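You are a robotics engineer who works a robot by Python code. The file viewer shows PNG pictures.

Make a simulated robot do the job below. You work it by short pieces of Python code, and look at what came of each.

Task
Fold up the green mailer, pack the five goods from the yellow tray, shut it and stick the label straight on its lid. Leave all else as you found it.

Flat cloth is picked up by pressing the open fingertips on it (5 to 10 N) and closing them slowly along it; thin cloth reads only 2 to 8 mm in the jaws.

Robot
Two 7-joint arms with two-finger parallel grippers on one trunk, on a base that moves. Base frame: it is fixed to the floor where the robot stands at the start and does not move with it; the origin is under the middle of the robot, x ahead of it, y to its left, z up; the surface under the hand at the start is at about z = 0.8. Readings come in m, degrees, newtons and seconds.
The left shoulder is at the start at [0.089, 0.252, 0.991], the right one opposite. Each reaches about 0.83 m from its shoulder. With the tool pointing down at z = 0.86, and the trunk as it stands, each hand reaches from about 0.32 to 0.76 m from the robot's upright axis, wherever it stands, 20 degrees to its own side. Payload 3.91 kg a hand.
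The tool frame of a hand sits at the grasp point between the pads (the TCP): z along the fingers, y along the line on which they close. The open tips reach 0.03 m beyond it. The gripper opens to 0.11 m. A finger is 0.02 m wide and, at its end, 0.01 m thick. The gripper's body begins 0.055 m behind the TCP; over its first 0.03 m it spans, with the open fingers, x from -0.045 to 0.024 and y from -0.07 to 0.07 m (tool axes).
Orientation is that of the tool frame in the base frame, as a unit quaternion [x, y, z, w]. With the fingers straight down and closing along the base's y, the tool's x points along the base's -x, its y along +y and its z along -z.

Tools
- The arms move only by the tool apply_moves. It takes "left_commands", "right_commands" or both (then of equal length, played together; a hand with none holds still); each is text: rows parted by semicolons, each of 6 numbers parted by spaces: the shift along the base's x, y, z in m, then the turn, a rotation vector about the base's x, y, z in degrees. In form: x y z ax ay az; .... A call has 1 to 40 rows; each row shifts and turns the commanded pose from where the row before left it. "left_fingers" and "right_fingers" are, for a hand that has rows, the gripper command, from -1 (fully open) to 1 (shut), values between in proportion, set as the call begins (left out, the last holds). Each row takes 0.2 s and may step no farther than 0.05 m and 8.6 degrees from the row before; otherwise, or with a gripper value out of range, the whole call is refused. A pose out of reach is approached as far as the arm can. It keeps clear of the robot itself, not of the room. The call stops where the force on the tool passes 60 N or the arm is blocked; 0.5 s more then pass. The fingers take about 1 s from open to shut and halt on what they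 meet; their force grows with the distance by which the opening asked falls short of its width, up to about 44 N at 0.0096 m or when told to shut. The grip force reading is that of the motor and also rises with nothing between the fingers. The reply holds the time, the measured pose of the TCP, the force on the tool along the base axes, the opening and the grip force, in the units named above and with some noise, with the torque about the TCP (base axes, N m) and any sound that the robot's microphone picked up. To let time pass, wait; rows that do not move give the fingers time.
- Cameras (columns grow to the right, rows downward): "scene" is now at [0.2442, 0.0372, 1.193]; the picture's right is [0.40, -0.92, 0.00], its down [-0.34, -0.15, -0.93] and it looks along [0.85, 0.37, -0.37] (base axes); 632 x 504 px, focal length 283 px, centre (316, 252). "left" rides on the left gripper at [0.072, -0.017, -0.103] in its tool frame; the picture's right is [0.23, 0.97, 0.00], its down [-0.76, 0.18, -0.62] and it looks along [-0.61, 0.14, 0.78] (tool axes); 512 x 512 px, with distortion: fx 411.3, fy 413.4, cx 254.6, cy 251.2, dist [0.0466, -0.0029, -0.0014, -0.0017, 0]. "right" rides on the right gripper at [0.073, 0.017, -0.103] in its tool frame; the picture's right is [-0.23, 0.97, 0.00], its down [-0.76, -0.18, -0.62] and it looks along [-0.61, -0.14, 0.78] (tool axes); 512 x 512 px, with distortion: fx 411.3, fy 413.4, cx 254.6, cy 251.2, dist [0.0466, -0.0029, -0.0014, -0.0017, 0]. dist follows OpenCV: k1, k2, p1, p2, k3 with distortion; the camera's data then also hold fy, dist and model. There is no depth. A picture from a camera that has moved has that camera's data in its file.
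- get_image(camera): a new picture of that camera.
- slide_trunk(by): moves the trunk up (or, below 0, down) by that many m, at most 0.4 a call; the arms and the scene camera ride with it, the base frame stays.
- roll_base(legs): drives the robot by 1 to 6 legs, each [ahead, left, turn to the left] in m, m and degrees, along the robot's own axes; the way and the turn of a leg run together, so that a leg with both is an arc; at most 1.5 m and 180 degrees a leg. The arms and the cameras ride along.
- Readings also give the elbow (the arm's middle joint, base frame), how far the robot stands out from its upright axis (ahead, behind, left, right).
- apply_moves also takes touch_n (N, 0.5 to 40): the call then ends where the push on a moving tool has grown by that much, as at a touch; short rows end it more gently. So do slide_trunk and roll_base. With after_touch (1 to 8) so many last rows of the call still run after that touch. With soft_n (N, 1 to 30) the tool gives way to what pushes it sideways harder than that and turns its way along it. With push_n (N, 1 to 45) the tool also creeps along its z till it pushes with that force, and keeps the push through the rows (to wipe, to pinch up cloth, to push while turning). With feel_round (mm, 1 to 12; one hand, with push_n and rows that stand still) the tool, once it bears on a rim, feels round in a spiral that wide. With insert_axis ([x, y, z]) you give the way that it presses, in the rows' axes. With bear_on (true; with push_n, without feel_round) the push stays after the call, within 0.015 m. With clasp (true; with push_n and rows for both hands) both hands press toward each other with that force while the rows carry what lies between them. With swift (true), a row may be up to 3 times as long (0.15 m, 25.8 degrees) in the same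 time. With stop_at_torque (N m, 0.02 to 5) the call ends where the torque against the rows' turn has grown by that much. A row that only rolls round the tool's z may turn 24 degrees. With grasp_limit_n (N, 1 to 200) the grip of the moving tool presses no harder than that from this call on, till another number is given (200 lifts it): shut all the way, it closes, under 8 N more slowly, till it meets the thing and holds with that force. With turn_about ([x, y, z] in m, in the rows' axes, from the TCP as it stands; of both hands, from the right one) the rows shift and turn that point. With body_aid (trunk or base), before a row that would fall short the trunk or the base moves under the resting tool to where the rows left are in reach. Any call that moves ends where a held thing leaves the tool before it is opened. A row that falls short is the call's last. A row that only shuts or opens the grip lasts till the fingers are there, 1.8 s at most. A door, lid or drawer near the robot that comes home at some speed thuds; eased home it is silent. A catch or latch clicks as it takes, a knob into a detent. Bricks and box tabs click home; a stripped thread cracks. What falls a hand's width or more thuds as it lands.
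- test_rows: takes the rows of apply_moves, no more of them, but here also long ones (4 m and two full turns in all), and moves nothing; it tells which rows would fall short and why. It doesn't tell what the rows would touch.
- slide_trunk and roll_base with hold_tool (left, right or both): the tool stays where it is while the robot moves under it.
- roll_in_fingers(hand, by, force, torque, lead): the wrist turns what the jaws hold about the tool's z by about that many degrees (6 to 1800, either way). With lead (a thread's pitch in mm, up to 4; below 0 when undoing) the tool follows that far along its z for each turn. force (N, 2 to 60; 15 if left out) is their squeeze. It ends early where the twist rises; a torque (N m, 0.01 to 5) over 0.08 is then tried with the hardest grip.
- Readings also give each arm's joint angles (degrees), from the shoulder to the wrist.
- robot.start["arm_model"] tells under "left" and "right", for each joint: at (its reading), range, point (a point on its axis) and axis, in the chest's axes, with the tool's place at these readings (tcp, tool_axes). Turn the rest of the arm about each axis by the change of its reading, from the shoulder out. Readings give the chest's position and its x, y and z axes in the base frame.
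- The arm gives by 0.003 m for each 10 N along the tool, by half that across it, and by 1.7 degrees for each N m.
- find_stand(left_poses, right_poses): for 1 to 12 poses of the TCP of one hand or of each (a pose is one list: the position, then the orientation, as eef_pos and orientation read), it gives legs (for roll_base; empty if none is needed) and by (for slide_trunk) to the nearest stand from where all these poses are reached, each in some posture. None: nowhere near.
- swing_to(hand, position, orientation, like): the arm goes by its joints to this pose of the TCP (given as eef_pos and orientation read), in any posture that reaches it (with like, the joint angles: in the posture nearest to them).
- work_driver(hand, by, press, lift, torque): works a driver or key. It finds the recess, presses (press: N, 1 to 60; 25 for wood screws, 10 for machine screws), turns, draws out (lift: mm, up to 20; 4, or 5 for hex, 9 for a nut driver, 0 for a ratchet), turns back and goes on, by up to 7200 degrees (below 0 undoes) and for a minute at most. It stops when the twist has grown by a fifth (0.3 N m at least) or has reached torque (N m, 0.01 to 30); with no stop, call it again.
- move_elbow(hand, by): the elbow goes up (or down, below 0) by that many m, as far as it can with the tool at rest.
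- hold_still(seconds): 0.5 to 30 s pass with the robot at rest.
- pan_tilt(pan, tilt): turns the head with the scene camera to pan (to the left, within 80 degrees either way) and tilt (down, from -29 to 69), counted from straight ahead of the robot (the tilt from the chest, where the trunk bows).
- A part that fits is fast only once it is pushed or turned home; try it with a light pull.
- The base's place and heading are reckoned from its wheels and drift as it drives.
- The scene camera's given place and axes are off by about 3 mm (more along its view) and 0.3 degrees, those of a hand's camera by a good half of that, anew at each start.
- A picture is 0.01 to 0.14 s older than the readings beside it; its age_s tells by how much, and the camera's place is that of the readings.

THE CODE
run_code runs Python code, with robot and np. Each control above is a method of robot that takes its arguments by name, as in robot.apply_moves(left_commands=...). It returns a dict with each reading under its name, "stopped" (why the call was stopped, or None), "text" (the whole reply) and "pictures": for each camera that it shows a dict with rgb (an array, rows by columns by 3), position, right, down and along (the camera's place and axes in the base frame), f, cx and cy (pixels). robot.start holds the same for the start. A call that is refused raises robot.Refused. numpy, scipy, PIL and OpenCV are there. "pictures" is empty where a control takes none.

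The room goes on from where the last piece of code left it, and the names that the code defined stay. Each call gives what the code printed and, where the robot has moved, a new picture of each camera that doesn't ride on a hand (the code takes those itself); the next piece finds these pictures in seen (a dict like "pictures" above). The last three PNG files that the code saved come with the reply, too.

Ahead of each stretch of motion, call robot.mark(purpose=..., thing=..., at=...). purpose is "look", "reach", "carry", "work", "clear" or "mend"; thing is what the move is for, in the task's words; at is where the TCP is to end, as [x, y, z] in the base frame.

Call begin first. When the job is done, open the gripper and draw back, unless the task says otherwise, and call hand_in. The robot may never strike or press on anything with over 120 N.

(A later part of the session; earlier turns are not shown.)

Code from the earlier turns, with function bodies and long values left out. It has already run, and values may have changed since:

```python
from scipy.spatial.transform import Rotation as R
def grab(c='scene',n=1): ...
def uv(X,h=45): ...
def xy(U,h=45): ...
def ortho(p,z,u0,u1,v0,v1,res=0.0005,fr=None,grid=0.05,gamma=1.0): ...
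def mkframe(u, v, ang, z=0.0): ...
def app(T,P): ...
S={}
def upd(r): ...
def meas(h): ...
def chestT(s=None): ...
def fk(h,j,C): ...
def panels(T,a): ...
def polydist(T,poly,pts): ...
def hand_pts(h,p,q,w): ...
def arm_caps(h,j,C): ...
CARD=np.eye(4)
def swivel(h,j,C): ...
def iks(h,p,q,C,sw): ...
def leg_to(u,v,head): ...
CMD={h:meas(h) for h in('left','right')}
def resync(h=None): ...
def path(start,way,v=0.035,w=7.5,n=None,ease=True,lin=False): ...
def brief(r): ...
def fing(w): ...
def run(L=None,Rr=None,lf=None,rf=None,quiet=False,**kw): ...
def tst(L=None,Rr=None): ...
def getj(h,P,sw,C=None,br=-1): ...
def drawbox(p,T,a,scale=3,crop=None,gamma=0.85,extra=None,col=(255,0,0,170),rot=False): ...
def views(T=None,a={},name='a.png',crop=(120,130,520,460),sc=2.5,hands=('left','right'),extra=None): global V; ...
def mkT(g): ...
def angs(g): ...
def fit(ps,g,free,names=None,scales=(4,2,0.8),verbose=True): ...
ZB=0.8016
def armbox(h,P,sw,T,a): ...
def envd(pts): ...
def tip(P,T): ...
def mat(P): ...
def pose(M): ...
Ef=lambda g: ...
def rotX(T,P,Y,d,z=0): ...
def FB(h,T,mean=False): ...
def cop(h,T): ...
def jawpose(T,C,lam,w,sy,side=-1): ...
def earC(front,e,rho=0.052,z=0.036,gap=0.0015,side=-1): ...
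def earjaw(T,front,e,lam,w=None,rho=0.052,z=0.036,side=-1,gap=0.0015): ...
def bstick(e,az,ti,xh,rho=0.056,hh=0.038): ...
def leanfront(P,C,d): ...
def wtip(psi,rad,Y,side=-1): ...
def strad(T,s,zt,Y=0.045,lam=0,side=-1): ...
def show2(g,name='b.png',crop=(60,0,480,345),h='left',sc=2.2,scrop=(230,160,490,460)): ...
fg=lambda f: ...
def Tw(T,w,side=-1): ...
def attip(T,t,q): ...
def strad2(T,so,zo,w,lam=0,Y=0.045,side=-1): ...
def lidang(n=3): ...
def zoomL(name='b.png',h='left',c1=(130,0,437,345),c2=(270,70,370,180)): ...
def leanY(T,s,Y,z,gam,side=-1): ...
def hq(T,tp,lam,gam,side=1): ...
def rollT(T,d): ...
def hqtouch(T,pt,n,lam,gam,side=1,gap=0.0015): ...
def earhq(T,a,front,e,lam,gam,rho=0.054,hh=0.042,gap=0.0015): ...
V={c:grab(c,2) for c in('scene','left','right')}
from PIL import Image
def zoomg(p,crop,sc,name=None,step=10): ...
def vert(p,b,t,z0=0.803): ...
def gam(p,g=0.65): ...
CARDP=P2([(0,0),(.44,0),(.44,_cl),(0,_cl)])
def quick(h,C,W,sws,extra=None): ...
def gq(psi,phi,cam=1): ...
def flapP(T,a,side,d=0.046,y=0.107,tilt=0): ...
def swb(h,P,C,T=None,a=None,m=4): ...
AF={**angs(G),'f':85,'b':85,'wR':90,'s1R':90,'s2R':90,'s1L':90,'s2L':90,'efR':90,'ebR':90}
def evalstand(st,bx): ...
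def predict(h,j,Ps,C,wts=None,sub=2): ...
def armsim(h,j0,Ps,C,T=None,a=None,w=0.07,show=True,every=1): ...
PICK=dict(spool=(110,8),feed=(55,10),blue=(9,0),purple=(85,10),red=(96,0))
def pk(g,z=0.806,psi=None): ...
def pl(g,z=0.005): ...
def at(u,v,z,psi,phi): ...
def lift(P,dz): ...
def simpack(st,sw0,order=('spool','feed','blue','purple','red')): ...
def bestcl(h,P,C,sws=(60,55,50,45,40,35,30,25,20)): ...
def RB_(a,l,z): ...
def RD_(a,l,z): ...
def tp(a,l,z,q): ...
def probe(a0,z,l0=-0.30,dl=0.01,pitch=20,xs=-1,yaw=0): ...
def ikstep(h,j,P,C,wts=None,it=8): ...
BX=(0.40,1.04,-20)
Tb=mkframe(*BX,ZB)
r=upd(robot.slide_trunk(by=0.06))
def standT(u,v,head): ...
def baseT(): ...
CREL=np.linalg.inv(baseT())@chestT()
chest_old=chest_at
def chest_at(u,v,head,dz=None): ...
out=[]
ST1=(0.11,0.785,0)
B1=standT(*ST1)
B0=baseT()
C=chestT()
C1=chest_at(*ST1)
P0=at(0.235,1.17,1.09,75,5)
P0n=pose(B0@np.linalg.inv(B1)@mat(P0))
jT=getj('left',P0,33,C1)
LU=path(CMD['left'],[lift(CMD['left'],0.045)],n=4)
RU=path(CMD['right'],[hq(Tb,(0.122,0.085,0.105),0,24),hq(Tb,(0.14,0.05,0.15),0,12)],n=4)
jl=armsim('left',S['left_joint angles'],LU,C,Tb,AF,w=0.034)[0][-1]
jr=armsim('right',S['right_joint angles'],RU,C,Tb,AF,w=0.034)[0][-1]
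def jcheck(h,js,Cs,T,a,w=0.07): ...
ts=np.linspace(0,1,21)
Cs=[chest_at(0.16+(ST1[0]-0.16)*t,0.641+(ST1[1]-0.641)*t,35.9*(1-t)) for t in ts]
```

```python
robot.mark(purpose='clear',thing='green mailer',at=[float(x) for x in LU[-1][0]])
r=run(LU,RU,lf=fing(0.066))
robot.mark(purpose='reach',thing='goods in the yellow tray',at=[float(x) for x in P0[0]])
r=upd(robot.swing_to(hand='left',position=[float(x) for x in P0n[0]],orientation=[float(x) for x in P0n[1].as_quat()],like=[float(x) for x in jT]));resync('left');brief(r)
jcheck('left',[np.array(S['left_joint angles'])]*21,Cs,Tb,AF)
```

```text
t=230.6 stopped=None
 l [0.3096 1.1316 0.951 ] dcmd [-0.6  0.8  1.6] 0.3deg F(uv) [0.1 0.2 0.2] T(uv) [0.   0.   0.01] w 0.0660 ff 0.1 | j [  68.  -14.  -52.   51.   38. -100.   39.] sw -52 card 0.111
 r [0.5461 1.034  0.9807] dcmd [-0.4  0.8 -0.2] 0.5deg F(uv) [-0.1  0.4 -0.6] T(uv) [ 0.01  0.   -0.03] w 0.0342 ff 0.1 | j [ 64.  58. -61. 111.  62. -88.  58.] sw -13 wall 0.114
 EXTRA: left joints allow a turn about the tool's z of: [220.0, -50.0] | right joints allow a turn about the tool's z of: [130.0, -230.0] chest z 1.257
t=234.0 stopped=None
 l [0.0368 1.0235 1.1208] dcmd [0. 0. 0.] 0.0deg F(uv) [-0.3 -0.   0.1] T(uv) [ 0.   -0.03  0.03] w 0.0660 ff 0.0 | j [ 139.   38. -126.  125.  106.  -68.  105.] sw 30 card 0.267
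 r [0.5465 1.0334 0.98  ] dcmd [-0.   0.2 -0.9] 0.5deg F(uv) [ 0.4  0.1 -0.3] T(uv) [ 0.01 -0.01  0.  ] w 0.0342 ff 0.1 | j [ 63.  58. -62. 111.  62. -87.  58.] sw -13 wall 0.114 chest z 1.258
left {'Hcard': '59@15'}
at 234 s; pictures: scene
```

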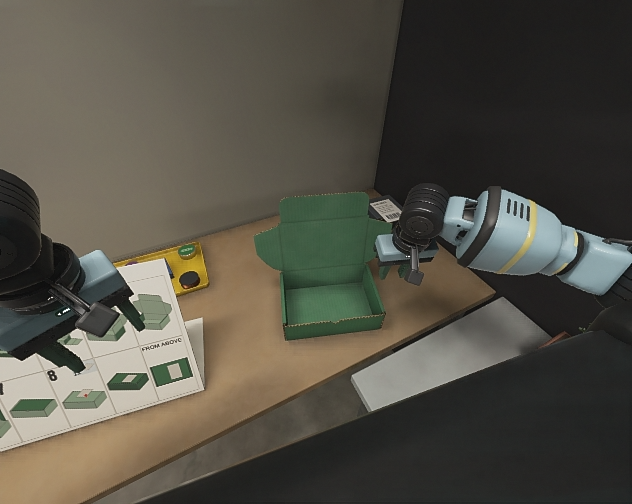

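```python
pA=grab('scene',4);pAr=grab('right',2)
gB={**AF,'u':BX[0],'v':BX[1],'ang':BX[2],'ro':0}
gB=fit([pA],gB,['u','v','ang','f','b'])
Cd=[np.array(c_) for c_ in Cs]
for c_ in Cd: c_[2,3]-=0.06
jcheck('left',[np.array(S['left_joint angles'])]*21,Cd,Tb,AF);jcheck('right',[np.array(S['right_joint angles'])]*21,Cd,Tb,AF)
```

```text
{'u': 0.4049, 'v': 1.0355, 'ang': -19.4, 'f': 85.3, 'b': 85.0} med 0.48 inl 0.66 692
left {'Hcard': '35@13'}
right {'Abons': '63@1', 'Hwood': '85@0', 'Hgrey': '84@17', 'Hkables': '69@20', 'Hbox': '10@1'}
at 234 s; pictures: none, as the robot has not moved
```

```python
leg=leg_to(*ST1)
r=upd(robot.roll_base(legs=[leg]));resync();brief(r)
print(uv(baseT()[:3,3]),S['robot x, y, heading'],(np.linalg.inv(baseT())@chestT()).round(3))
r=upd(robot.pan_tilt(pan=25,tilt=50));print(S['head pan, tilt'])
views(Tb,AF,'a.png',crop=(60,60,560,440),sc=2)
```

```text
t=236.4 stopped=None
 l [0.2351 1.1665 1.1186] dcmd [0. 0. 0.] 0.0deg F(uv) [0.8 0.8 0.2] T(uv) [-0.02  0.01  0.01] w 0.0660 ff 0.0 | j [ 139.   38. -126.  125.  106.  -68.  105.] sw 30 card 0.222
 r [0.6524 0.8709 0.9819] dcmd [0. 0. 0.] 0.0deg F(uv) [ 1.  -1.3  0.4] T(uv) [ 0.01 -0.02 -0.03] w 0.0342 ff 0.0 | j [ 63.  58. -62. 111.  62. -87.  58.] sw -13 bons 0.175 chest z 1.258
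[0.1076 0.7849 0.    ] [0.6311, 0.4789, -0.7] [[ 0.989 -0.003  0.149 -0.009]
 [ 0.003  1.     0.001  0.001]
 [-0.149 -0.     0.989  1.258]
 [ 0.     0.     0.     1.   ]]
[25.0, 49.9]
at 238 s; pictures: scene, a.png
```

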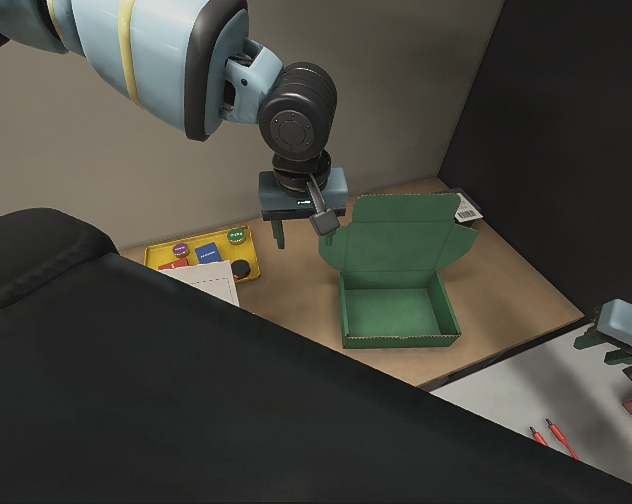

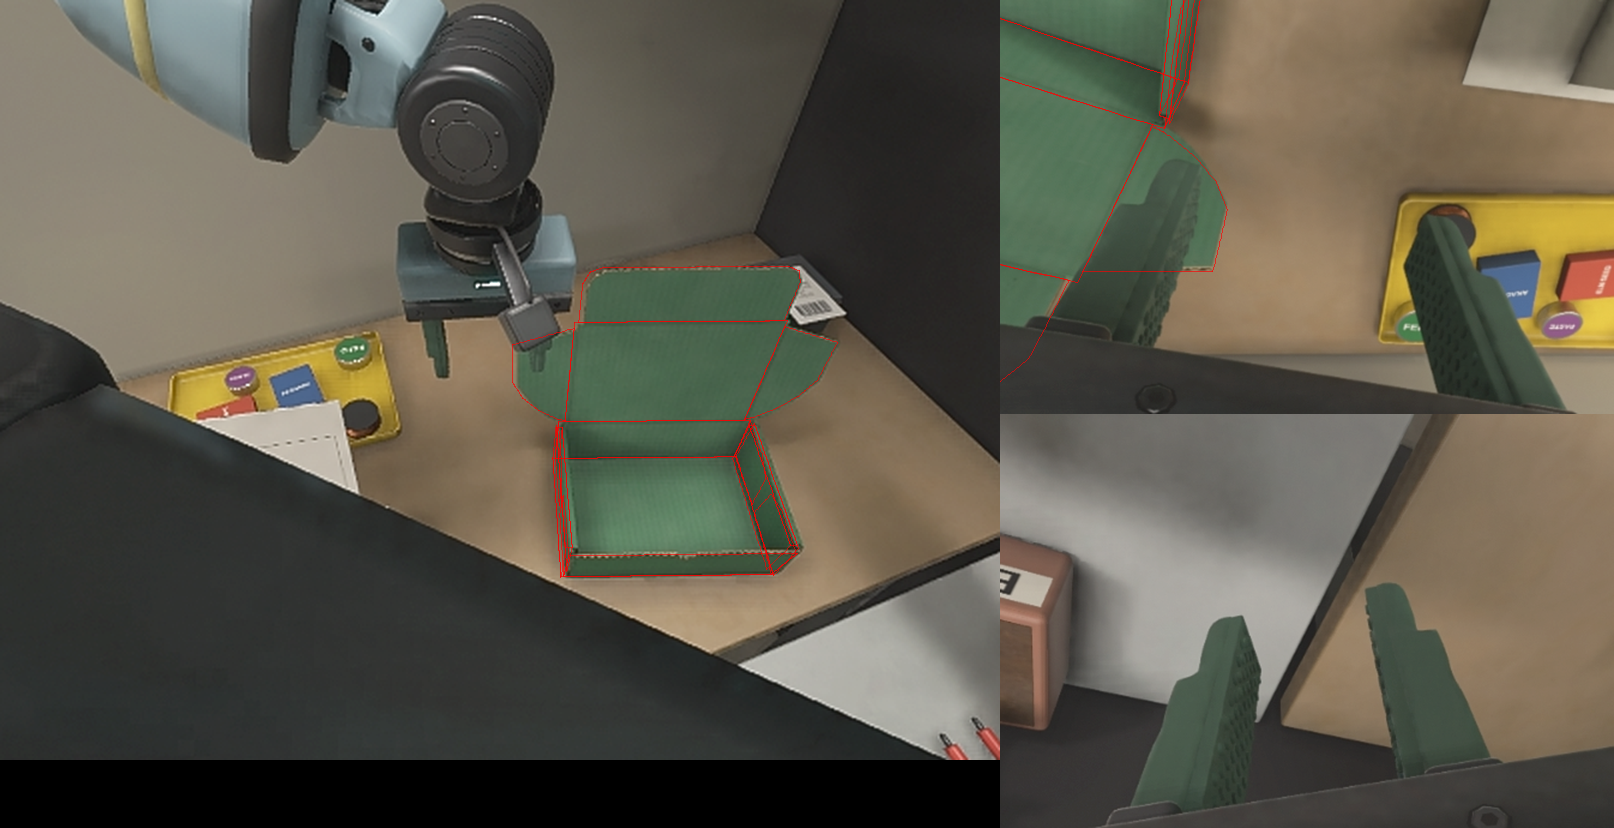

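```python
pB=grab('scene',4);lB=grab('left',3)
gB=fit([pB,lB],gB,['u','v','ang','f','b']);fit([pB],gB,['u','v','ang']);fit([lB],gB,['u','v','ang'])
a1=ortho(lB,0.823,-0.15,0.2,1.31,1.58,0.0004);a2=ortho(pB,0.823,-0.15,0.2,1.31,1.58,0.0004)
im=Image.new('RGB',(a1.width*2,a1.height));im.paste(a1,(0,0));im.paste(a2,(a1.width,0));im.save('a.png')
ex=[app(CARD,CARDP)]
s=drawbox(pB,None,{},6,(130,215,290,330),extra=ex);l=drawbox(lB,None,{},1.35,(0,0,512,512),extra=ex)
im=Image.new('RGB',(s.width+l.width,700));im.paste(s,(0,0));im.paste(l,(s.width,0));im.save('b.png')
```

```text
{'u': 0.4042, 'v': 1.0372, 'ang': -19.1, 'f': 85.7, 'b': 85.7} med 0.72 inl 0.55 880
{'u': 0.4045, 'v': 1.0373, 'ang': -19.3} med 0.47 inl 0.63 735
{'u': 0.3996, 'v': 1.0376, 'ang': -20.0} med 6.13 inl 0.32 156
at 238 s; pictures: a.png, b.png
```

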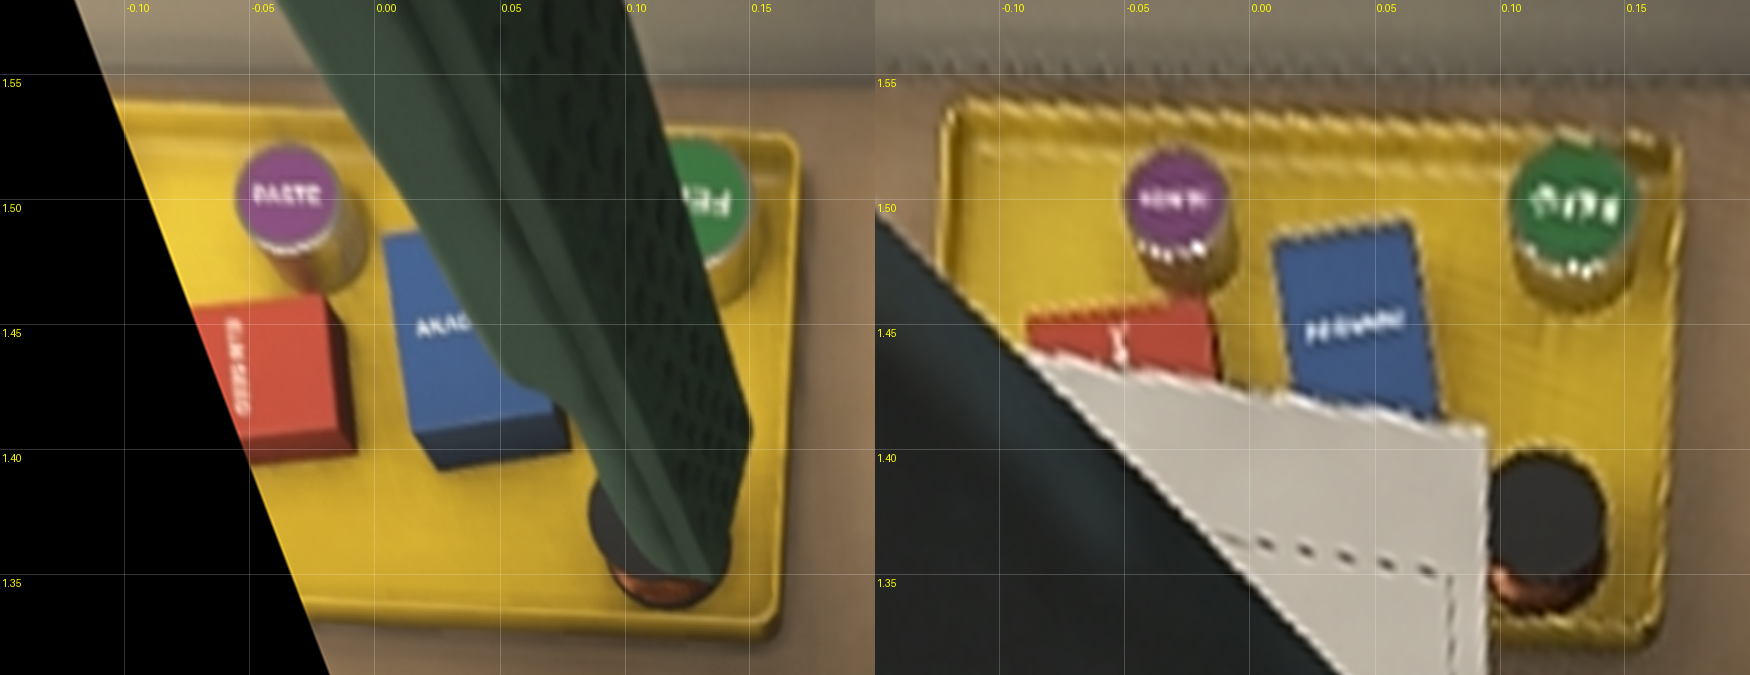

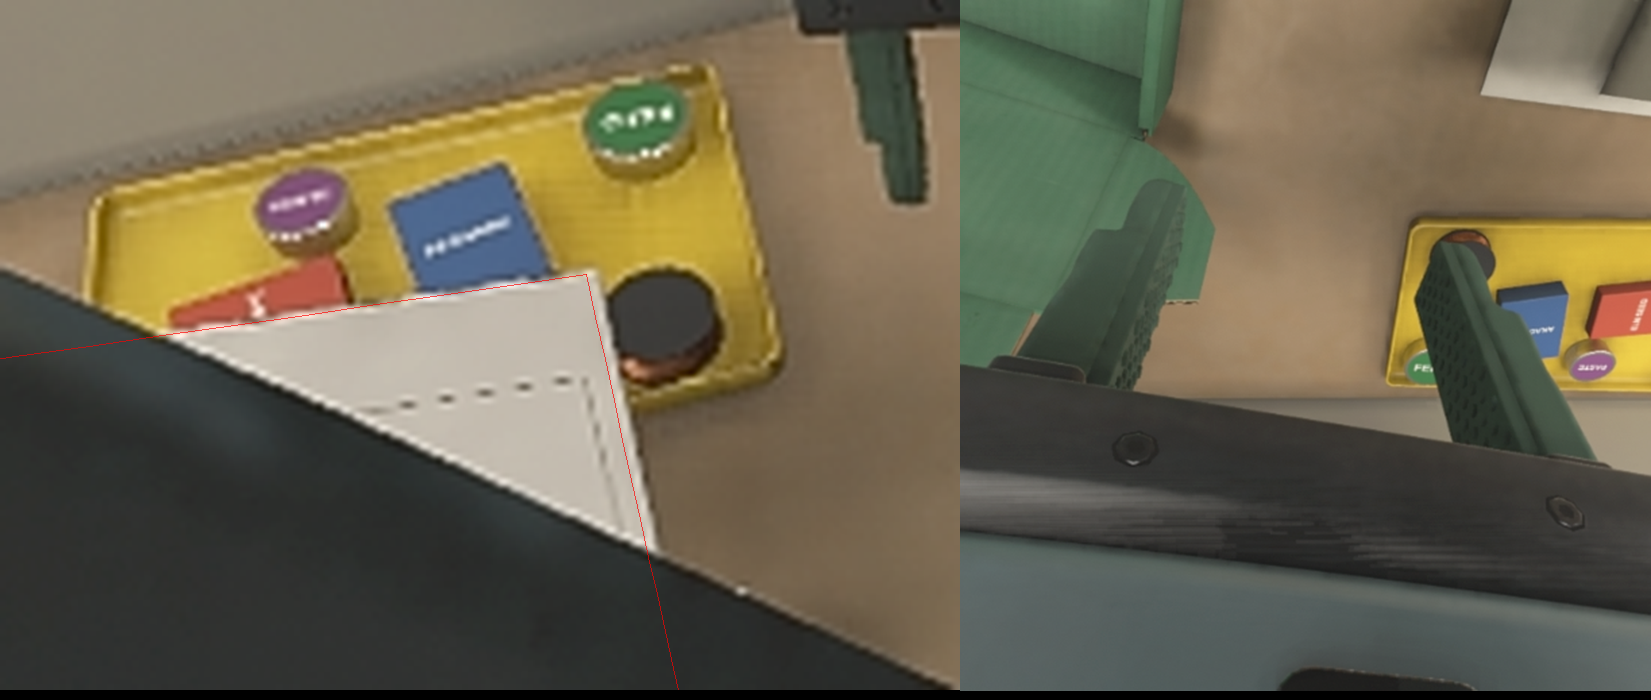

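```python
Tb=mkframe(0.4015,1.0378,-19.6,ZB)
GOODS=dict(spool=(0.1140,1.374),feed=(0.126,1.4995),blue=(0.039,1.451),red=(-0.054,1.436),purple=(-0.033,1.500))
PICK.update(spool=(95,7))
C=chestT()
PsA=path(CMD['left'],[at(0.215,1.27,1.04,82,6),at(0.15,1.35,0.97,92,7),lift(pk('spool'),0.085)],v=0.04)
js,_=armsim('left',S['left_joint angles'],PsA+[lift(pk('spool'),0.04),pk('spool')],C,Tb,AF,w=0.066)
print(np.array([np.r_[j,swivel('left',j,C)] for j in js]).round(0));print(tst(PsA+[lift(pk('spool'),0.04),pk('spool')]))
```

```text
n 13 end [ 106.   52. -145.   96.   80.  -41.  100.] sw 42 {'Acard': '58@12', 'Hcard': '52@8', 'Htray': '67@12', 'Fbox': '57@3', 'mar': '1@10'}
[[ 138.   40. -127.  124.  105.  -68.  104.   30.]
 [ 136.   42. -130.  121.  103.  -68.  101.   29.]
 [ 135.   44. -132.  118.  100.  -67.   99.   29.]
 [ 134.   47. -134.  116.   98.  -66.   98.   28.]
 [ 133.   50. -137.  115.   95.  -65.   97.   28.]
 [ 132.   53. -139.  113.   93.  -64.   96.   28.]
 [ 130.   56. -141.  111.   91.  -62.   96.   29.]
 [ 128.   57. -143.  109.   89.  -60.   95.   30.]
 [ 124.   58. -144.  107.   86.  -56.   95.   31.]
 [ 121.   58. -145.  105.   84.  -53.   96.   33.]
 [ 120.   58. -146.  105.   84.  -52.   96.   34.]
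 [ 112.   55. -146.  100.   81.  -46.   98.   38.]
 [ 106.   52. -145.   96.   80.  -41.  100.   42.]]
every row is in reach
at 238 s; pictures: scene
```

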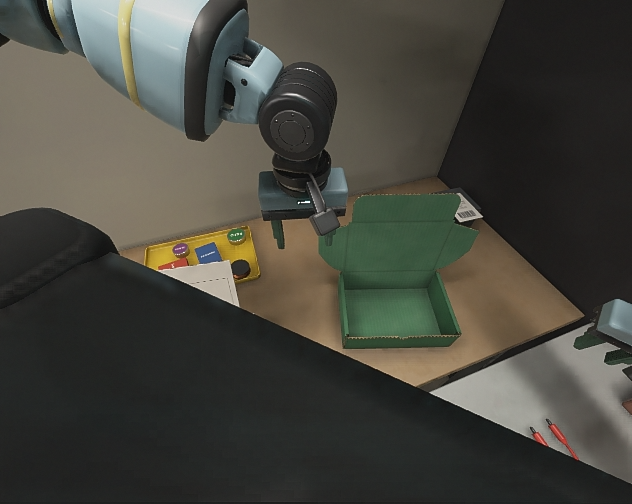

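```python
robot.mark(purpose='reach',thing='wire spool in the yellow tray',at=[float(x) for x in pk('spool')[0]])
r=run(PsA)
lC=grab('left',3);pC=grab('scene',2)
a1=ortho(lC,0.823,-0.15,0.2,1.31,1.58,0.0004)
im=Image.new('RGB',(a1.width+700,700));im.paste(a1,(0,0));im.paste(Image.fromarray(lC['rgb']).resize((700,700),Image.LANCZOS),(a1.width,0));im.save('a.png')
```

```text
t=240.5 stopped=None
 l [0.115  1.3732 0.9222] dcmd [0.7 2.8 1.4] 0.1deg F(uv) [-0.4  0.2  0.4] T(uv) [ 0.02  0.01 -0.01] w 0.0660 ff 0.0 | j [ 105.   65. -124.  104.   78.  -62.   93.] sw 21 card 0.083
 r [0.6524 0.8707 0.9823] dcmd [-0.1 -0.2  0.4] 0.1deg F(uv) [-0.1  0.5 -0.4] T(uv) [0. 0. 0.] w 0.0342 ff 0.1 | j [ 63.  58. -62. 111.  62. -87.  58.] sw -13 bons 0.175
 EXTRA: left joints allow a turn about the tool's z of: [260.0, -80.0] chest z 1.258
at 241 s; pictures: scene, a.png
```

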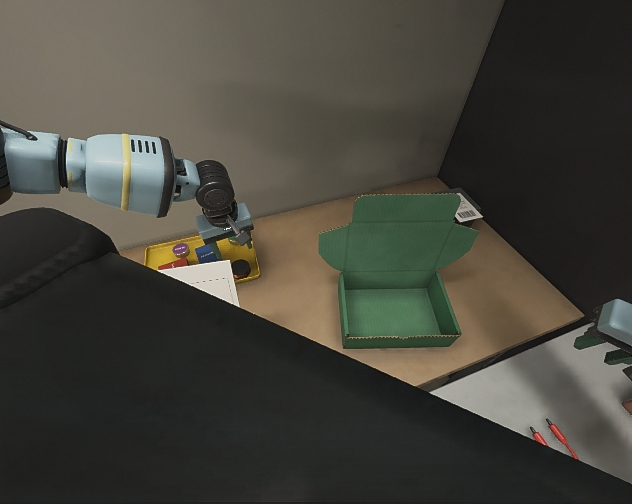

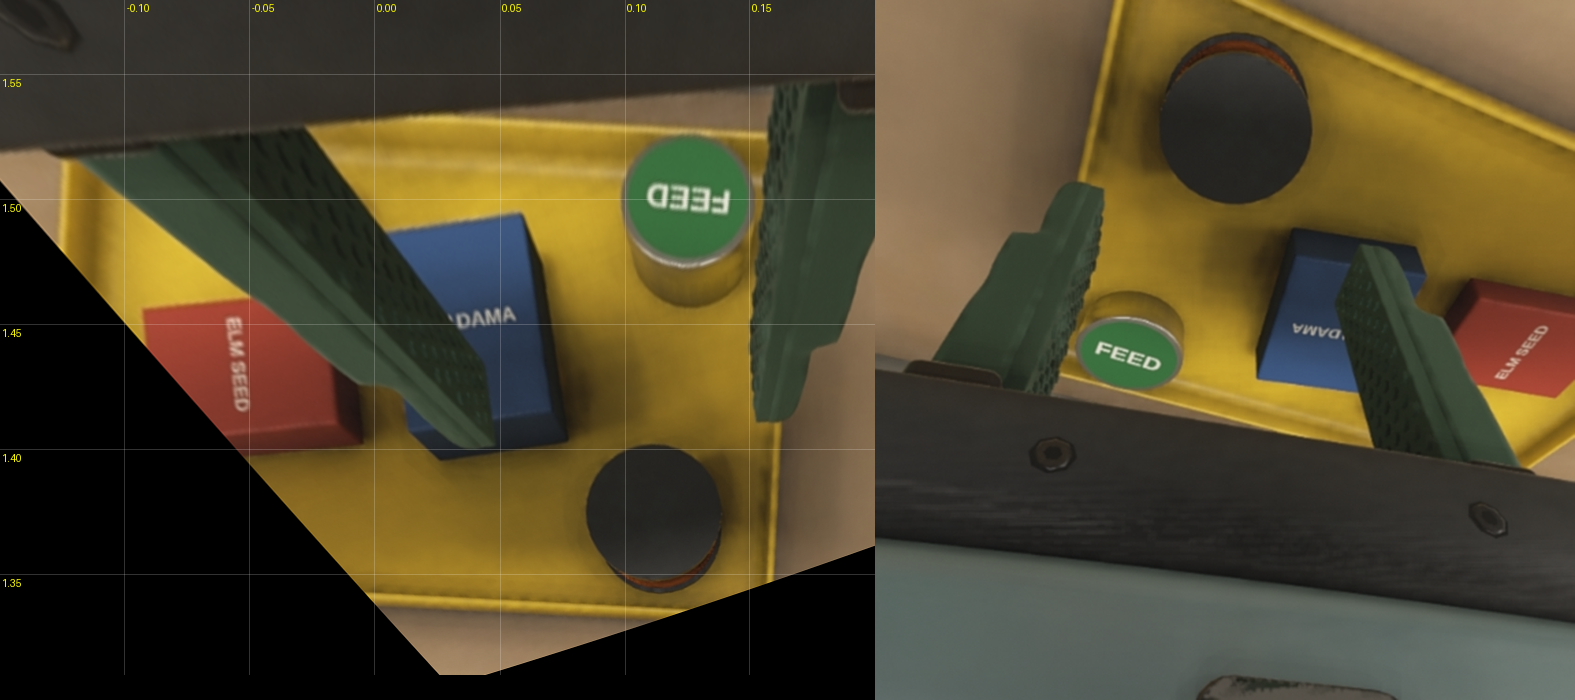

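```python
C=chestT();jn=np.array(S['left_joint angles']);print(uv(fk('left',jn,C)[2][3]),uv(S['left_elbow']))
def cardcl(j,C): c,rr=arm_caps('left',j,C);d=polydist(CARD,CARDP,c)-rr;return round(float(d.min()),3),int(d.argmin())
def byj3(P,j3,C):
    best=None
    for sw in np.arange(-10,60,1.):
        so=[j for j in iks('left',*P,C,sw) if j[1]<85 and j[5]<0]
        if so and so[0][2]>=j3 and so[0][2]<0: best=(sw,so[0])
    return best
for g,opts in dict(spool=[(95,7),(95,0),(70,0),(70,-10),(70,-18)],red=[(96,0),(96,-10)],blue=[(9,0),(99,0)],purple=[(85,10),(85,0)],feed=[(65,15)]).items():
    for o in opts:
        P=at(*GOODS[g],0.806,*o);print(g,o,[(j3,)+(lambda b:(b[0],cardcl(b[1],C)))(byj3(P,j3,C)) for j3 in(-118,-124,-132,-140)])
js=predict('left',jn,[lift(pk('spool'),0.04),pk('spool')],C);print(js[-1].round(0),cardcl(js[-1],C))
```

```text
[-0.1493  1.2953  1.2565] [-0.152   1.2929  1.2556]
spool (95, 7) [(-118, np.float64(24.0), (0.043, 10)), (-124, np.float64(27.0), (0.046, 10)), (-132, np.float64(32.0), (0.05, 10)), (-140, np.float64(38.0), (0.055, 10))]
spool (95, 0) [(-118, np.float64(25.0), (0.059, 10)), (-124, np.float64(28.0), (0.061, 10)), (-132, np.float64(33.0), (0.065, 10)), (-140, np.float64(39.0), (0.069, 10))]
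spool (70, 0) [(-118, np.float64(25.0), (0.059, 10)), (-124, np.float64(28.0), (0.061, 10)), (-132, np.float64(33.0), (0.065, 10)), (-140, np.float64(39.0), (0.069, 10))]
spool (70, -10) [(-118, np.float64(26.0), (0.075, 9)), (-124, np.float64(30.0), (0.079, 9)), (-132, np.float64(36.0), (0.085, 9)), (-140, np.float64(42.0), (0.091, 10))]
spool (70, -18) [(-118, np.float64(28.0), (0.08, 5)), (-124, np.float64(32.0), (0.088, 5)), (-132, np.float64(38.0), (0.094, 9)), (-140, np.float64(45.0), (0.099, 9))]
red (96, 0) [(-118, np.float64(30.0), (0.052, 9)), (-124, np.float64(32.0), (0.055, 9)), (-132, np.float64(35.0), (0.059, 9)), (-140, np.float64(38.0), (0.064, 9))]
red (96, -10) [(-118, np.float64(33.0), (0.069, 9)), (-124, np.float64(35.0), (0.072, 9)), (-132, np.float64(39.0), (0.077, 9)), (-140, np.float64(43.0), (0.081, 9))]
blue (9, 0) [(-118, np.float64(29.0), (0.079, 9)), (-124, np.float64(32.0), (0.082, 9)), (-132, np.float64(37.0), (0.088, 9)), (-140, np.float64(42.0), (0.093, 9))]
blue (99, 0) [(-118, np.float64(29.0), (0.079, 9)), (-124, np.float64(32.0), (0.082, 9)), (-132, np.float64(37.0), (0.088, 9)), (-140, np.float64(42.0), (0.093, 9))]
purple (85, 10) [(-118, np.float64(31.0), (0.067, 9)), (-124, np.float64(34.0), (0.071, 9)), (-132, np.float64(38.0), (0.076, 9)), (-140, np.float64(42.0), (0.08, 9))]
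purple (85, 0) [(-118, np.float64(33.0), (0.082, 7)), (-124, np.float64(36.0), (0.087, 8)), (-132, np.float64(41.0), (0.094, 8)), (-140, np.float64(46.0), (0.1, 8))]
feed (65, 15) [(-118, np.float64(28.0), (0.083, 5)), (-124, np.float64(32.0), (0.089, 9)), (-132, np.float64(38.0), (0.094, 9)), (-140, np.float64(44.0), (0.099, 9))]
[  94.   59. -126.   96.   73.  -51.   97.] (0.047, 10)
at 241 s; pictures: none, as the robot has not moved
```

```python
GOODS.update(spool=(0.1115,1.3752),feed=(0.1253,1.4995),blue=(0.038,1.4525))
OFF=-xy([0.0005,0.002,0.001])
def off(P): return (P[0]+OFF,P[1])
PICK.update(spool=(95,4))
Pg=off(pk('spool',0.807))
Ps=path(CMD['left'],[lift(Pg,0.035),Pg],n=5)
js,_=armsim('left',S['left_joint angles'],Ps,C,Tb,AF,w=0.066)
r=run(Ps)
print(uv(S['left_eef_pos']+meas('left')[1].apply([0,0,.03])))
if np.abs(S['left_contact_force']).max()<4:
    r=run([Pg],lf=1,grasp_limit_n=20)
lD=grab('left');Image.fromarray(lD['rgb']).resize((800,800),Image.LANCZOS).save('a.png')
```

```text
n 5 end [  94.   59. -125.   94.   79.  -51.   91.] sw 29 {'Acard': '52@4', 'Hcard': '65@0', 'Htray': '69@4', 'mar': '22@4'}
t=241.9 stopped=None
 l [0.1121 1.3711 0.8349] dcmd [ 1. -0. -1.] 0.1deg F(uv) [-0.9 -0.1  0.4] T(uv) [ 0.01 -0.01 -0.03] w 0.0660 ff 0.0 | j [  91.   60. -121.   94.   77.  -53.   91.] sw 26 card 0.051
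 r [0.6524 0.8708 0.9822] dcmd [ 0.  -0.1  0.3] 0.1deg F(uv) [0.4 0.3 0.2] T(uv) [ 0.01  0.03 -0.01] w 0.0342 ff 0.1 | j [ 64.  58. -61. 111.  62. -87.  58.] sw -13 bons 0.175
 EXTRA: left joints allow a turn about the tool's z of: [260.0, -80.0] chest z 1.258
[0.112  1.3732 0.805 ]
t=243.2 stopped=None
 l [0.1121 1.371  0.8349] dcmd [ 0.9 -0.1 -1. ] 0.1deg F(uv) [-0.8 -1.1  0.7] T(uv) [-0.01 -0.01  0.01] w 0.0528 ff 22.0 | j [  91.   60. -121.   94.   77.  -53.   91.] sw 26 card 0.050
 r [0.6524 0.8707 0.9821] dcmd [-0.1 -0.2  0.2] 0.1deg F(uv) [ 0.3  0.6 -0.3] T(uv) [-0.02  0.04 -0.02] w 0.0342 ff 0.0 | j [ 63.  58. -61. 111.  62. -87.  58.] sw -13 bons 0.175
 EXTRA: left joints allow a turn about the tool's z of: [260.0, -80.0] chest z 1.258
at 243 s; pictures: scene, a.png
```

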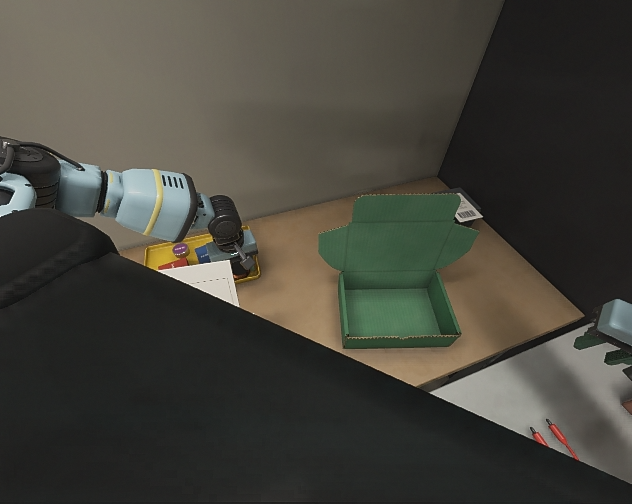

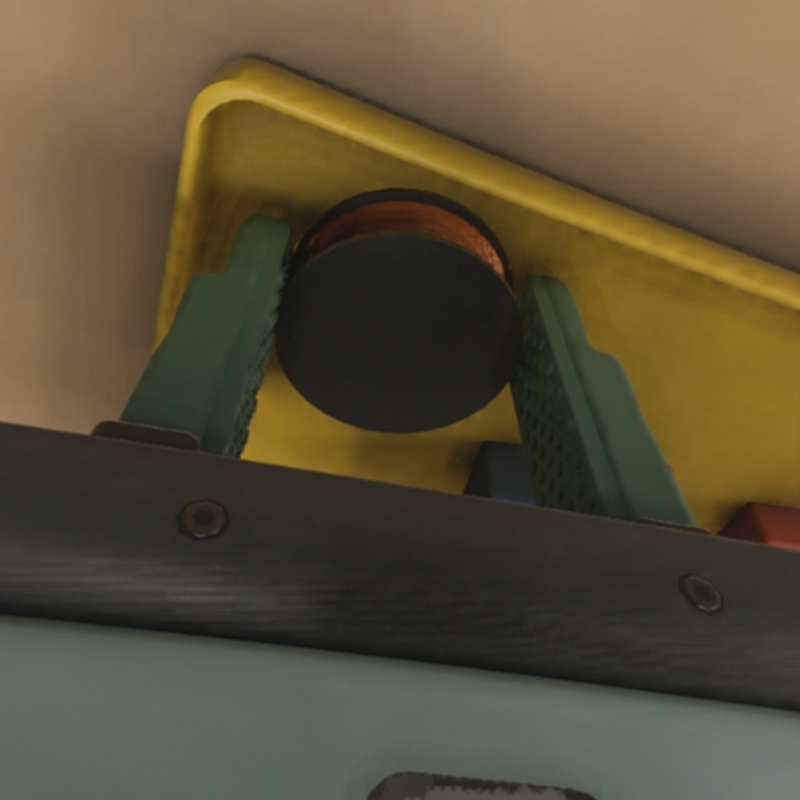

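```python
PLACE=dict(spool=(-.062,.122,9),feed=(.062,.122,15),purple=(0,.110,10),blue=(.047,.052,0),red=(-.047,.052,0))
def pl(g,z=0.0045): X,Y,gm=PLACE[g];return hq(Tb,(X,Y,z),0,gm)
def lane(psi_mid,ph=7): return [at(0.195,1.315,0.955,psi_mid,ph),at(0.235,1.22,0.965,70,ph),at(0.295,1.135,0.945,70,ph)]
def plup(g,dz,dy=0): X,Y,gm=PLACE[g];return hq(Tb,(X,Y-dy,0.0045+dz),0,gm)
g='spool'
way=[lift(Pg,.045),at(0.135,1.36,0.915,90,5)]+lane(80)+[plup(g,.10,.016),plup(g,.05,.004),plup(g,0.012)]
Ps=path(CMD['left'],way,v=0.042)
js,_=armsim('left',S['left_joint angles'],Ps+[pl(g)],C,Tb,AF,w=0.054);print(tst(Ps+[pl(g)]))
print(np.array([np.r_[j[2],swivel('left',j,C)] for j in js]).round(0).T)
for sw in(10,20,30): print(sw,armbox('left',pl(g),sw,Tb,AF))
```

```text
n 18 end [  87.   15. -116.   83.   71.  -62.  103.] sw 16 {'Acard': '51@17', 'Hcard': '47@3', 'Abox': '31@17', 'Hbox': '12@17', 'Fbox': '11@16', 'mar': '23@8'}
every row is in reach
[[-121. -120. -118. -117. -116. -115. -115. -114. -113. -112. -112. -111. -111. -112. -114. -115. -115. -116.]
 [  25.   21.   18.   16.   15.   15.   15.   15.   15.   15.   14.   14.   15.   15.   15.   16.   16.   16.]]
10 ('tuck', np.float64(0.032), ('card', np.float64(0.036)))
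20 ('tuck', np.float64(0.03), ('card', np.float64(0.062)))
30 ('tuck', np.float64(0.03), ('card', np.float64(0.084)))
at 243 s; pictures: scene
```

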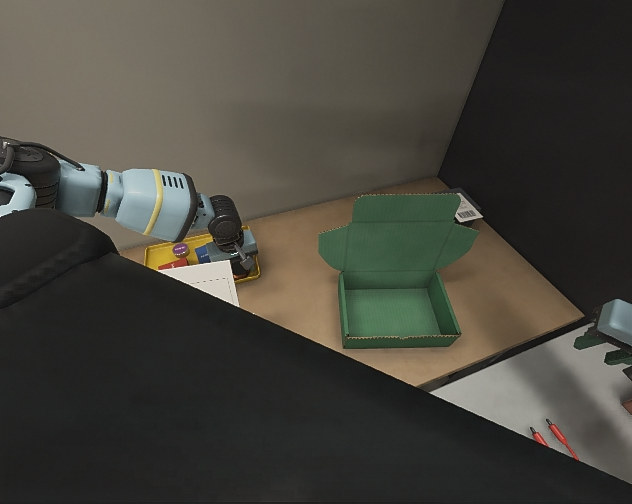

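```python
way=[lift(Pg,.045),at(0.135,1.36,0.915,90,5)]+lane(80)+[plup(g,.095,.014)]
Ps=path(CMD['left'],way,v=0.042)
robot.mark(purpose='carry',thing='wire spool into the green mailer',at=[float(x) for x in pl(g)[0]])
r=run(Ps)
views(Tb,AF,'a.png',crop=(280,150,520,380),sc=3.5,hands=('left',))
g2=fit([V['left']],{**gB,'u':0.4015,'v':1.0378,'ang':-19.6},['u','v'])
drawbox(V['left'],mkT(g2),angs(g2),2.4,(0,0,512,345)).save('b.png')
```

```text
t=246.7 stopped=None
 l [0.3816 1.156  0.9323] dcmd [3.9 0.1 1.6] 0.2deg F(uv) [-0.2 -0.9 -0.8] T(uv) [ 0.   -0.03 -0.01] w 0.0526 ff 21.5 | j [  97.   18. -112.   94.   78.  -70.  106.] sw 15 card 0.105
 r [0.6524 0.8709 0.9822] dcmd [0.  0.  0.3] 0.1deg F(uv) [ 0.1 -0.5  0.9] T(uv) [-0.01 -0.04  0.  ] w 0.0342 ff 0.1 | j [ 63.  58. -62. 111.  62. -87.  58.] sw -13 bons 0.175
 EXTRA: left joints allow a turn about the tool's z of: [280.0, -70.0] chest z 1.258
{'u': 0.4117, 'v': 1.066} med 8.51 inl 0.27 103
at 247 s; pictures: scene, a.png, b.png
```

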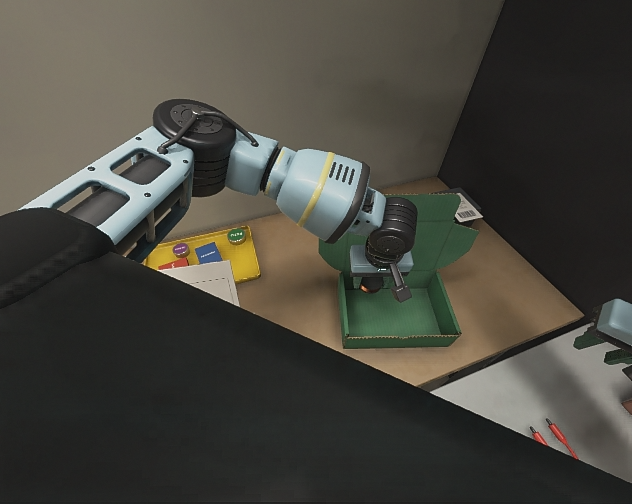

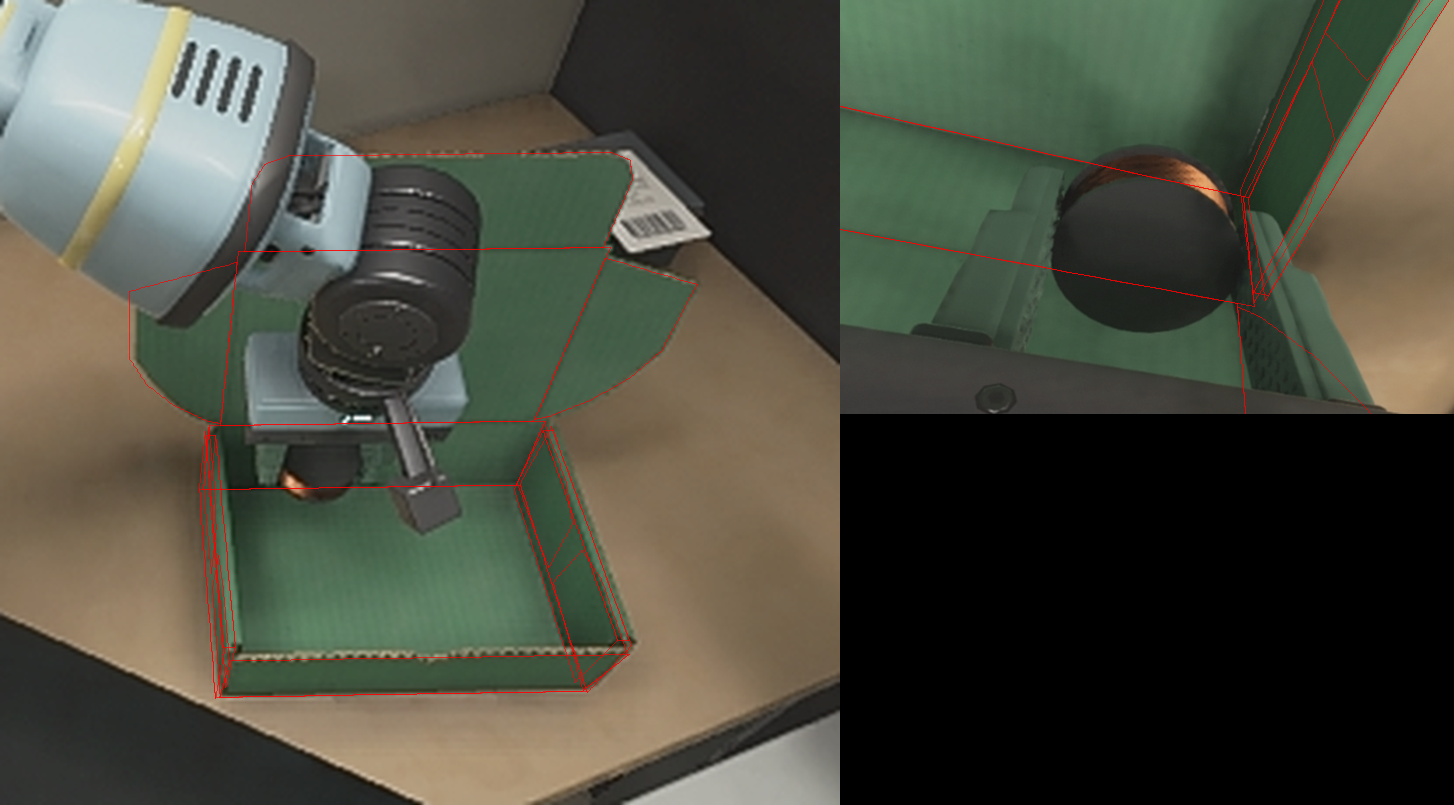

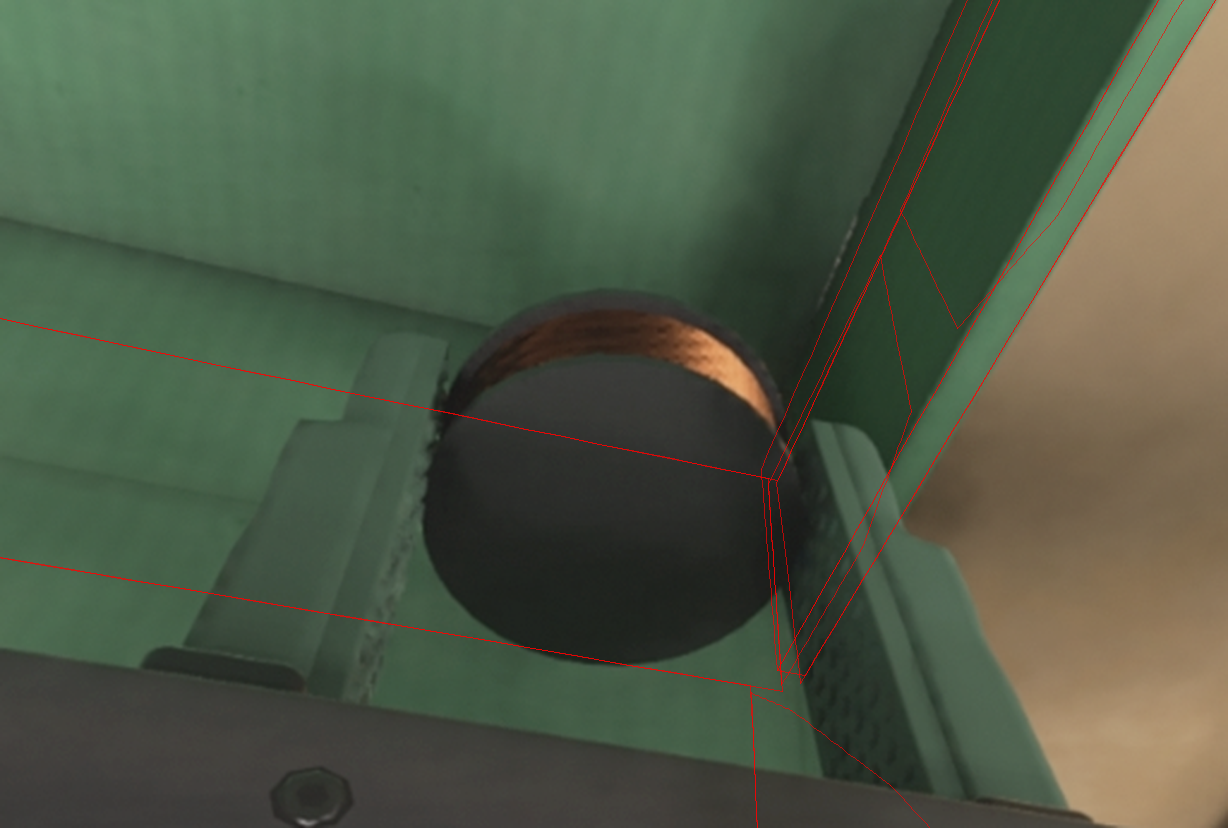

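```python
Ps=path(CMD['left'],[plup(g,.05,.004),plup(g,0.014),pl(g,0.0062)],v=0.03)
r=run(Ps);print(tip(meas('left'),Tb),FB('left',Tb))
if np.abs(S['left_contact_force']).max()<12:
    robot.mark(purpose='clear',thing='wire spool',at=[float(x) for x in plup(g,.09)[0]])
    r=run([CMD['left']],lf=fing(0.061))
lD=grab('left');Image.fromarray(lD['rgb']).resize((800,800),Image.LANCZOS).save('a.png')
```

```text
t=248.3 stopped=None
 l [0.3835 1.1685 0.8375] dcmd [ 1.  -0.6  0.1] 0.2deg F(uv) [-0.7  0.3 -0.8] T(uv) [0.01 0.04 0.04] w 0.0526 ff 21.4 | j [  88.   15. -116.   83.   72.  -62.  103.] sw 17 card 0.056
 r [0.6524 0.8708 0.9823] dcmd [ 0.  -0.1  0.4] 0.1deg F(uv) [-0.   0.3  0.6] T(uv) [0.02 0.02 0.02] w 0.0342 ff 0.0 | j [ 63.  58. -62. 111.  62. -87.  58.] sw -13 bons 0.176
 EXTRA: left joints allow a turn about the tool's z of: [270.0, -70.0] chest z 1.258
[-0.0609  0.1217  0.0063] (array([-0.8,  0. , -0.8]), array([-0.01,  0.04,  0.04]))
t=248.8 stopped=None
 l [0.3833 1.1675 0.8399] dcmd [ 0.9 -1.6  2.5] 0.2deg F(uv) [-0.6  0.1 -0.1] T(uv) [-0.01 -0.03  0.03] w 0.0605 ff 0.0 | j [  88.   15. -116.   83.   72.  -62.  103.] sw 16 card 0.056
 r [0.6524 0.8707 0.9821] dcmd [ 0.  -0.3  0.2] 0.1deg F(uv) [-1.1  0.2  0.2] T(uv) [ 0.01 -0.01  0.01] w 0.0342 ff 0.1 | j [ 63.  58. -62. 111.  62. -87.  58.] sw -13 bons 0.175
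 EXTRA: left joints allow a turn about the tool's z of: [270.0, -70.0] chest z 1.258
at 249 s; pictures: scene, a.png
```

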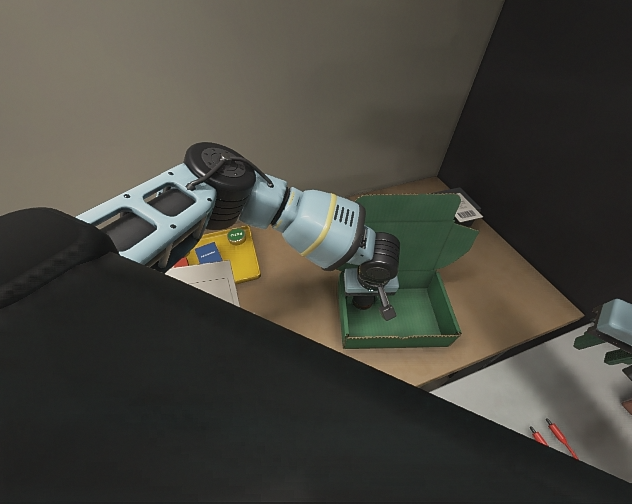

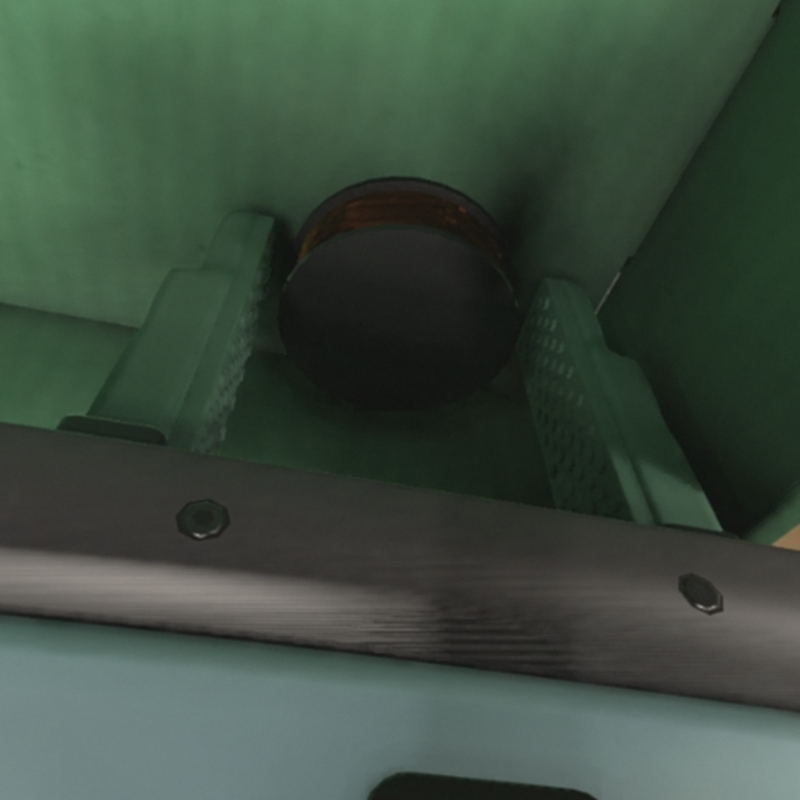

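```python
PICK.update(feed=(128,15))
Pf=pk('feed',0.811)
way=[plup('spool',.05,.004),plup('spool',.095,.014)]+lane(90,9)[::-1]+[at(0.155,1.42,0.925,116,13),lift(Pf,0.06)]
Ps=path(CMD['left'],way,v=0.045)
js,_=armsim('left',S['left_joint angles'],Ps+[Pf],C,Tb,AF,w=0.062);print(tst(Ps+[Pf]))
print(np.array([np.r_[j[2],swivel('left',j,C)] for j in js]).round(0).T)
```

```text
n 20 end [  88.   46. -119.   62.   84.  -58.  108.] sw 29 {'Awall': '65@19', 'Acard': '65@0', 'Hwall': '20@18', 'Hcard': '46@8', 'Htray': '67@19', 'Abox': '32@0', 'Hbox': '16@0', 'Fbox': '7@0', 'mar': '22@7'}
every row is in reach
[[-116. -114. -112. -112. -113. -113. -114. -115. -116. -117. -117. -117. -118. -118. -118. -119. -119. -119. -119. -119.]
 [  16.   16.   16.   16.   16.   16.   16.   16.   16.   16.   16.   16.   17.   18.   19.   20.   23.   24.   25.   29.]]
at 249 s; pictures: scene
```

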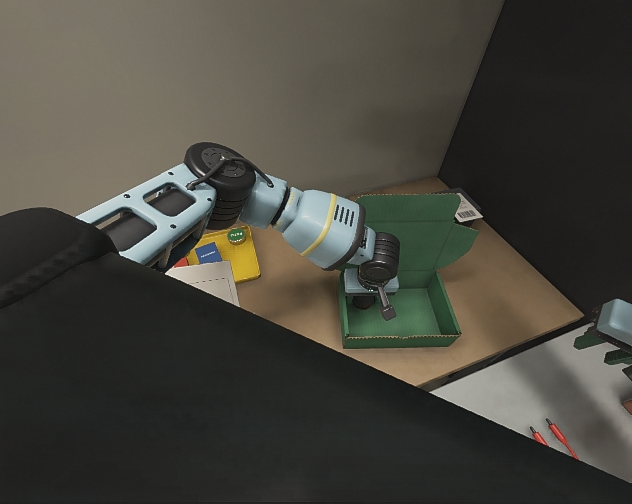

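```python
way[-1]=(Pf[0]+xy([0.003,-0.012,0.055]),Pf[1])
Ps=path(CMD['left'],way,v=0.045)
robot.mark(purpose='reach',thing='FEED tin in the yellow tray',at=[float(x) for x in Pf[0]])
r=run(Ps)
lE=grab('left',3)
a1=ortho(lE,0.823,0.05,0.2,1.44,1.58,0.0002,grid=0.01);a2=ortho(lE,0.815,0.05,0.2,1.44,1.58,0.0002,grid=0.01)
im=Image.new('RGB',(1500,1400));im.paste(a1,(0,0));im.paste(a2,(750,0));im.paste(Image.fromarray(lE['rgb'][:345]).resize((1038,700),Image.LANCZOS),(0,700));im.save('a.png');print(uv(lE['position']))
```

```text
t=252.9 stopped=None
 l [0.1355 1.479  0.8938] dcmd [ 2.4 -2.4 -1.2] 0.2deg F(uv) [ 0.8  0.1 -0.3] T(uv) [ 0.    0.   -0.04] w 0.0605 ff 0.1 | j [  95.   51. -117.   73.   81.  -65.  111.] sw 24 wall 0.079
 r [0.6523 0.8708 0.9824] dcmd [-0.1 -0.1  0.5] 0.1deg F(uv) [ 0.9  0.2 -1. ] T(uv) [-0.01 -0.01 -0.03] w 0.0342 ff 0.0 | j [ 64.  58. -61. 111.  62. -87.  58.] sw -13 bons 0.176
 EXTRA: left joints allow a turn about the tool's z of: [280.0, -60.0] chest z 1.258
[0.2094 1.4129 0.9747]
at 253 s; pictures: scene, a.png
```

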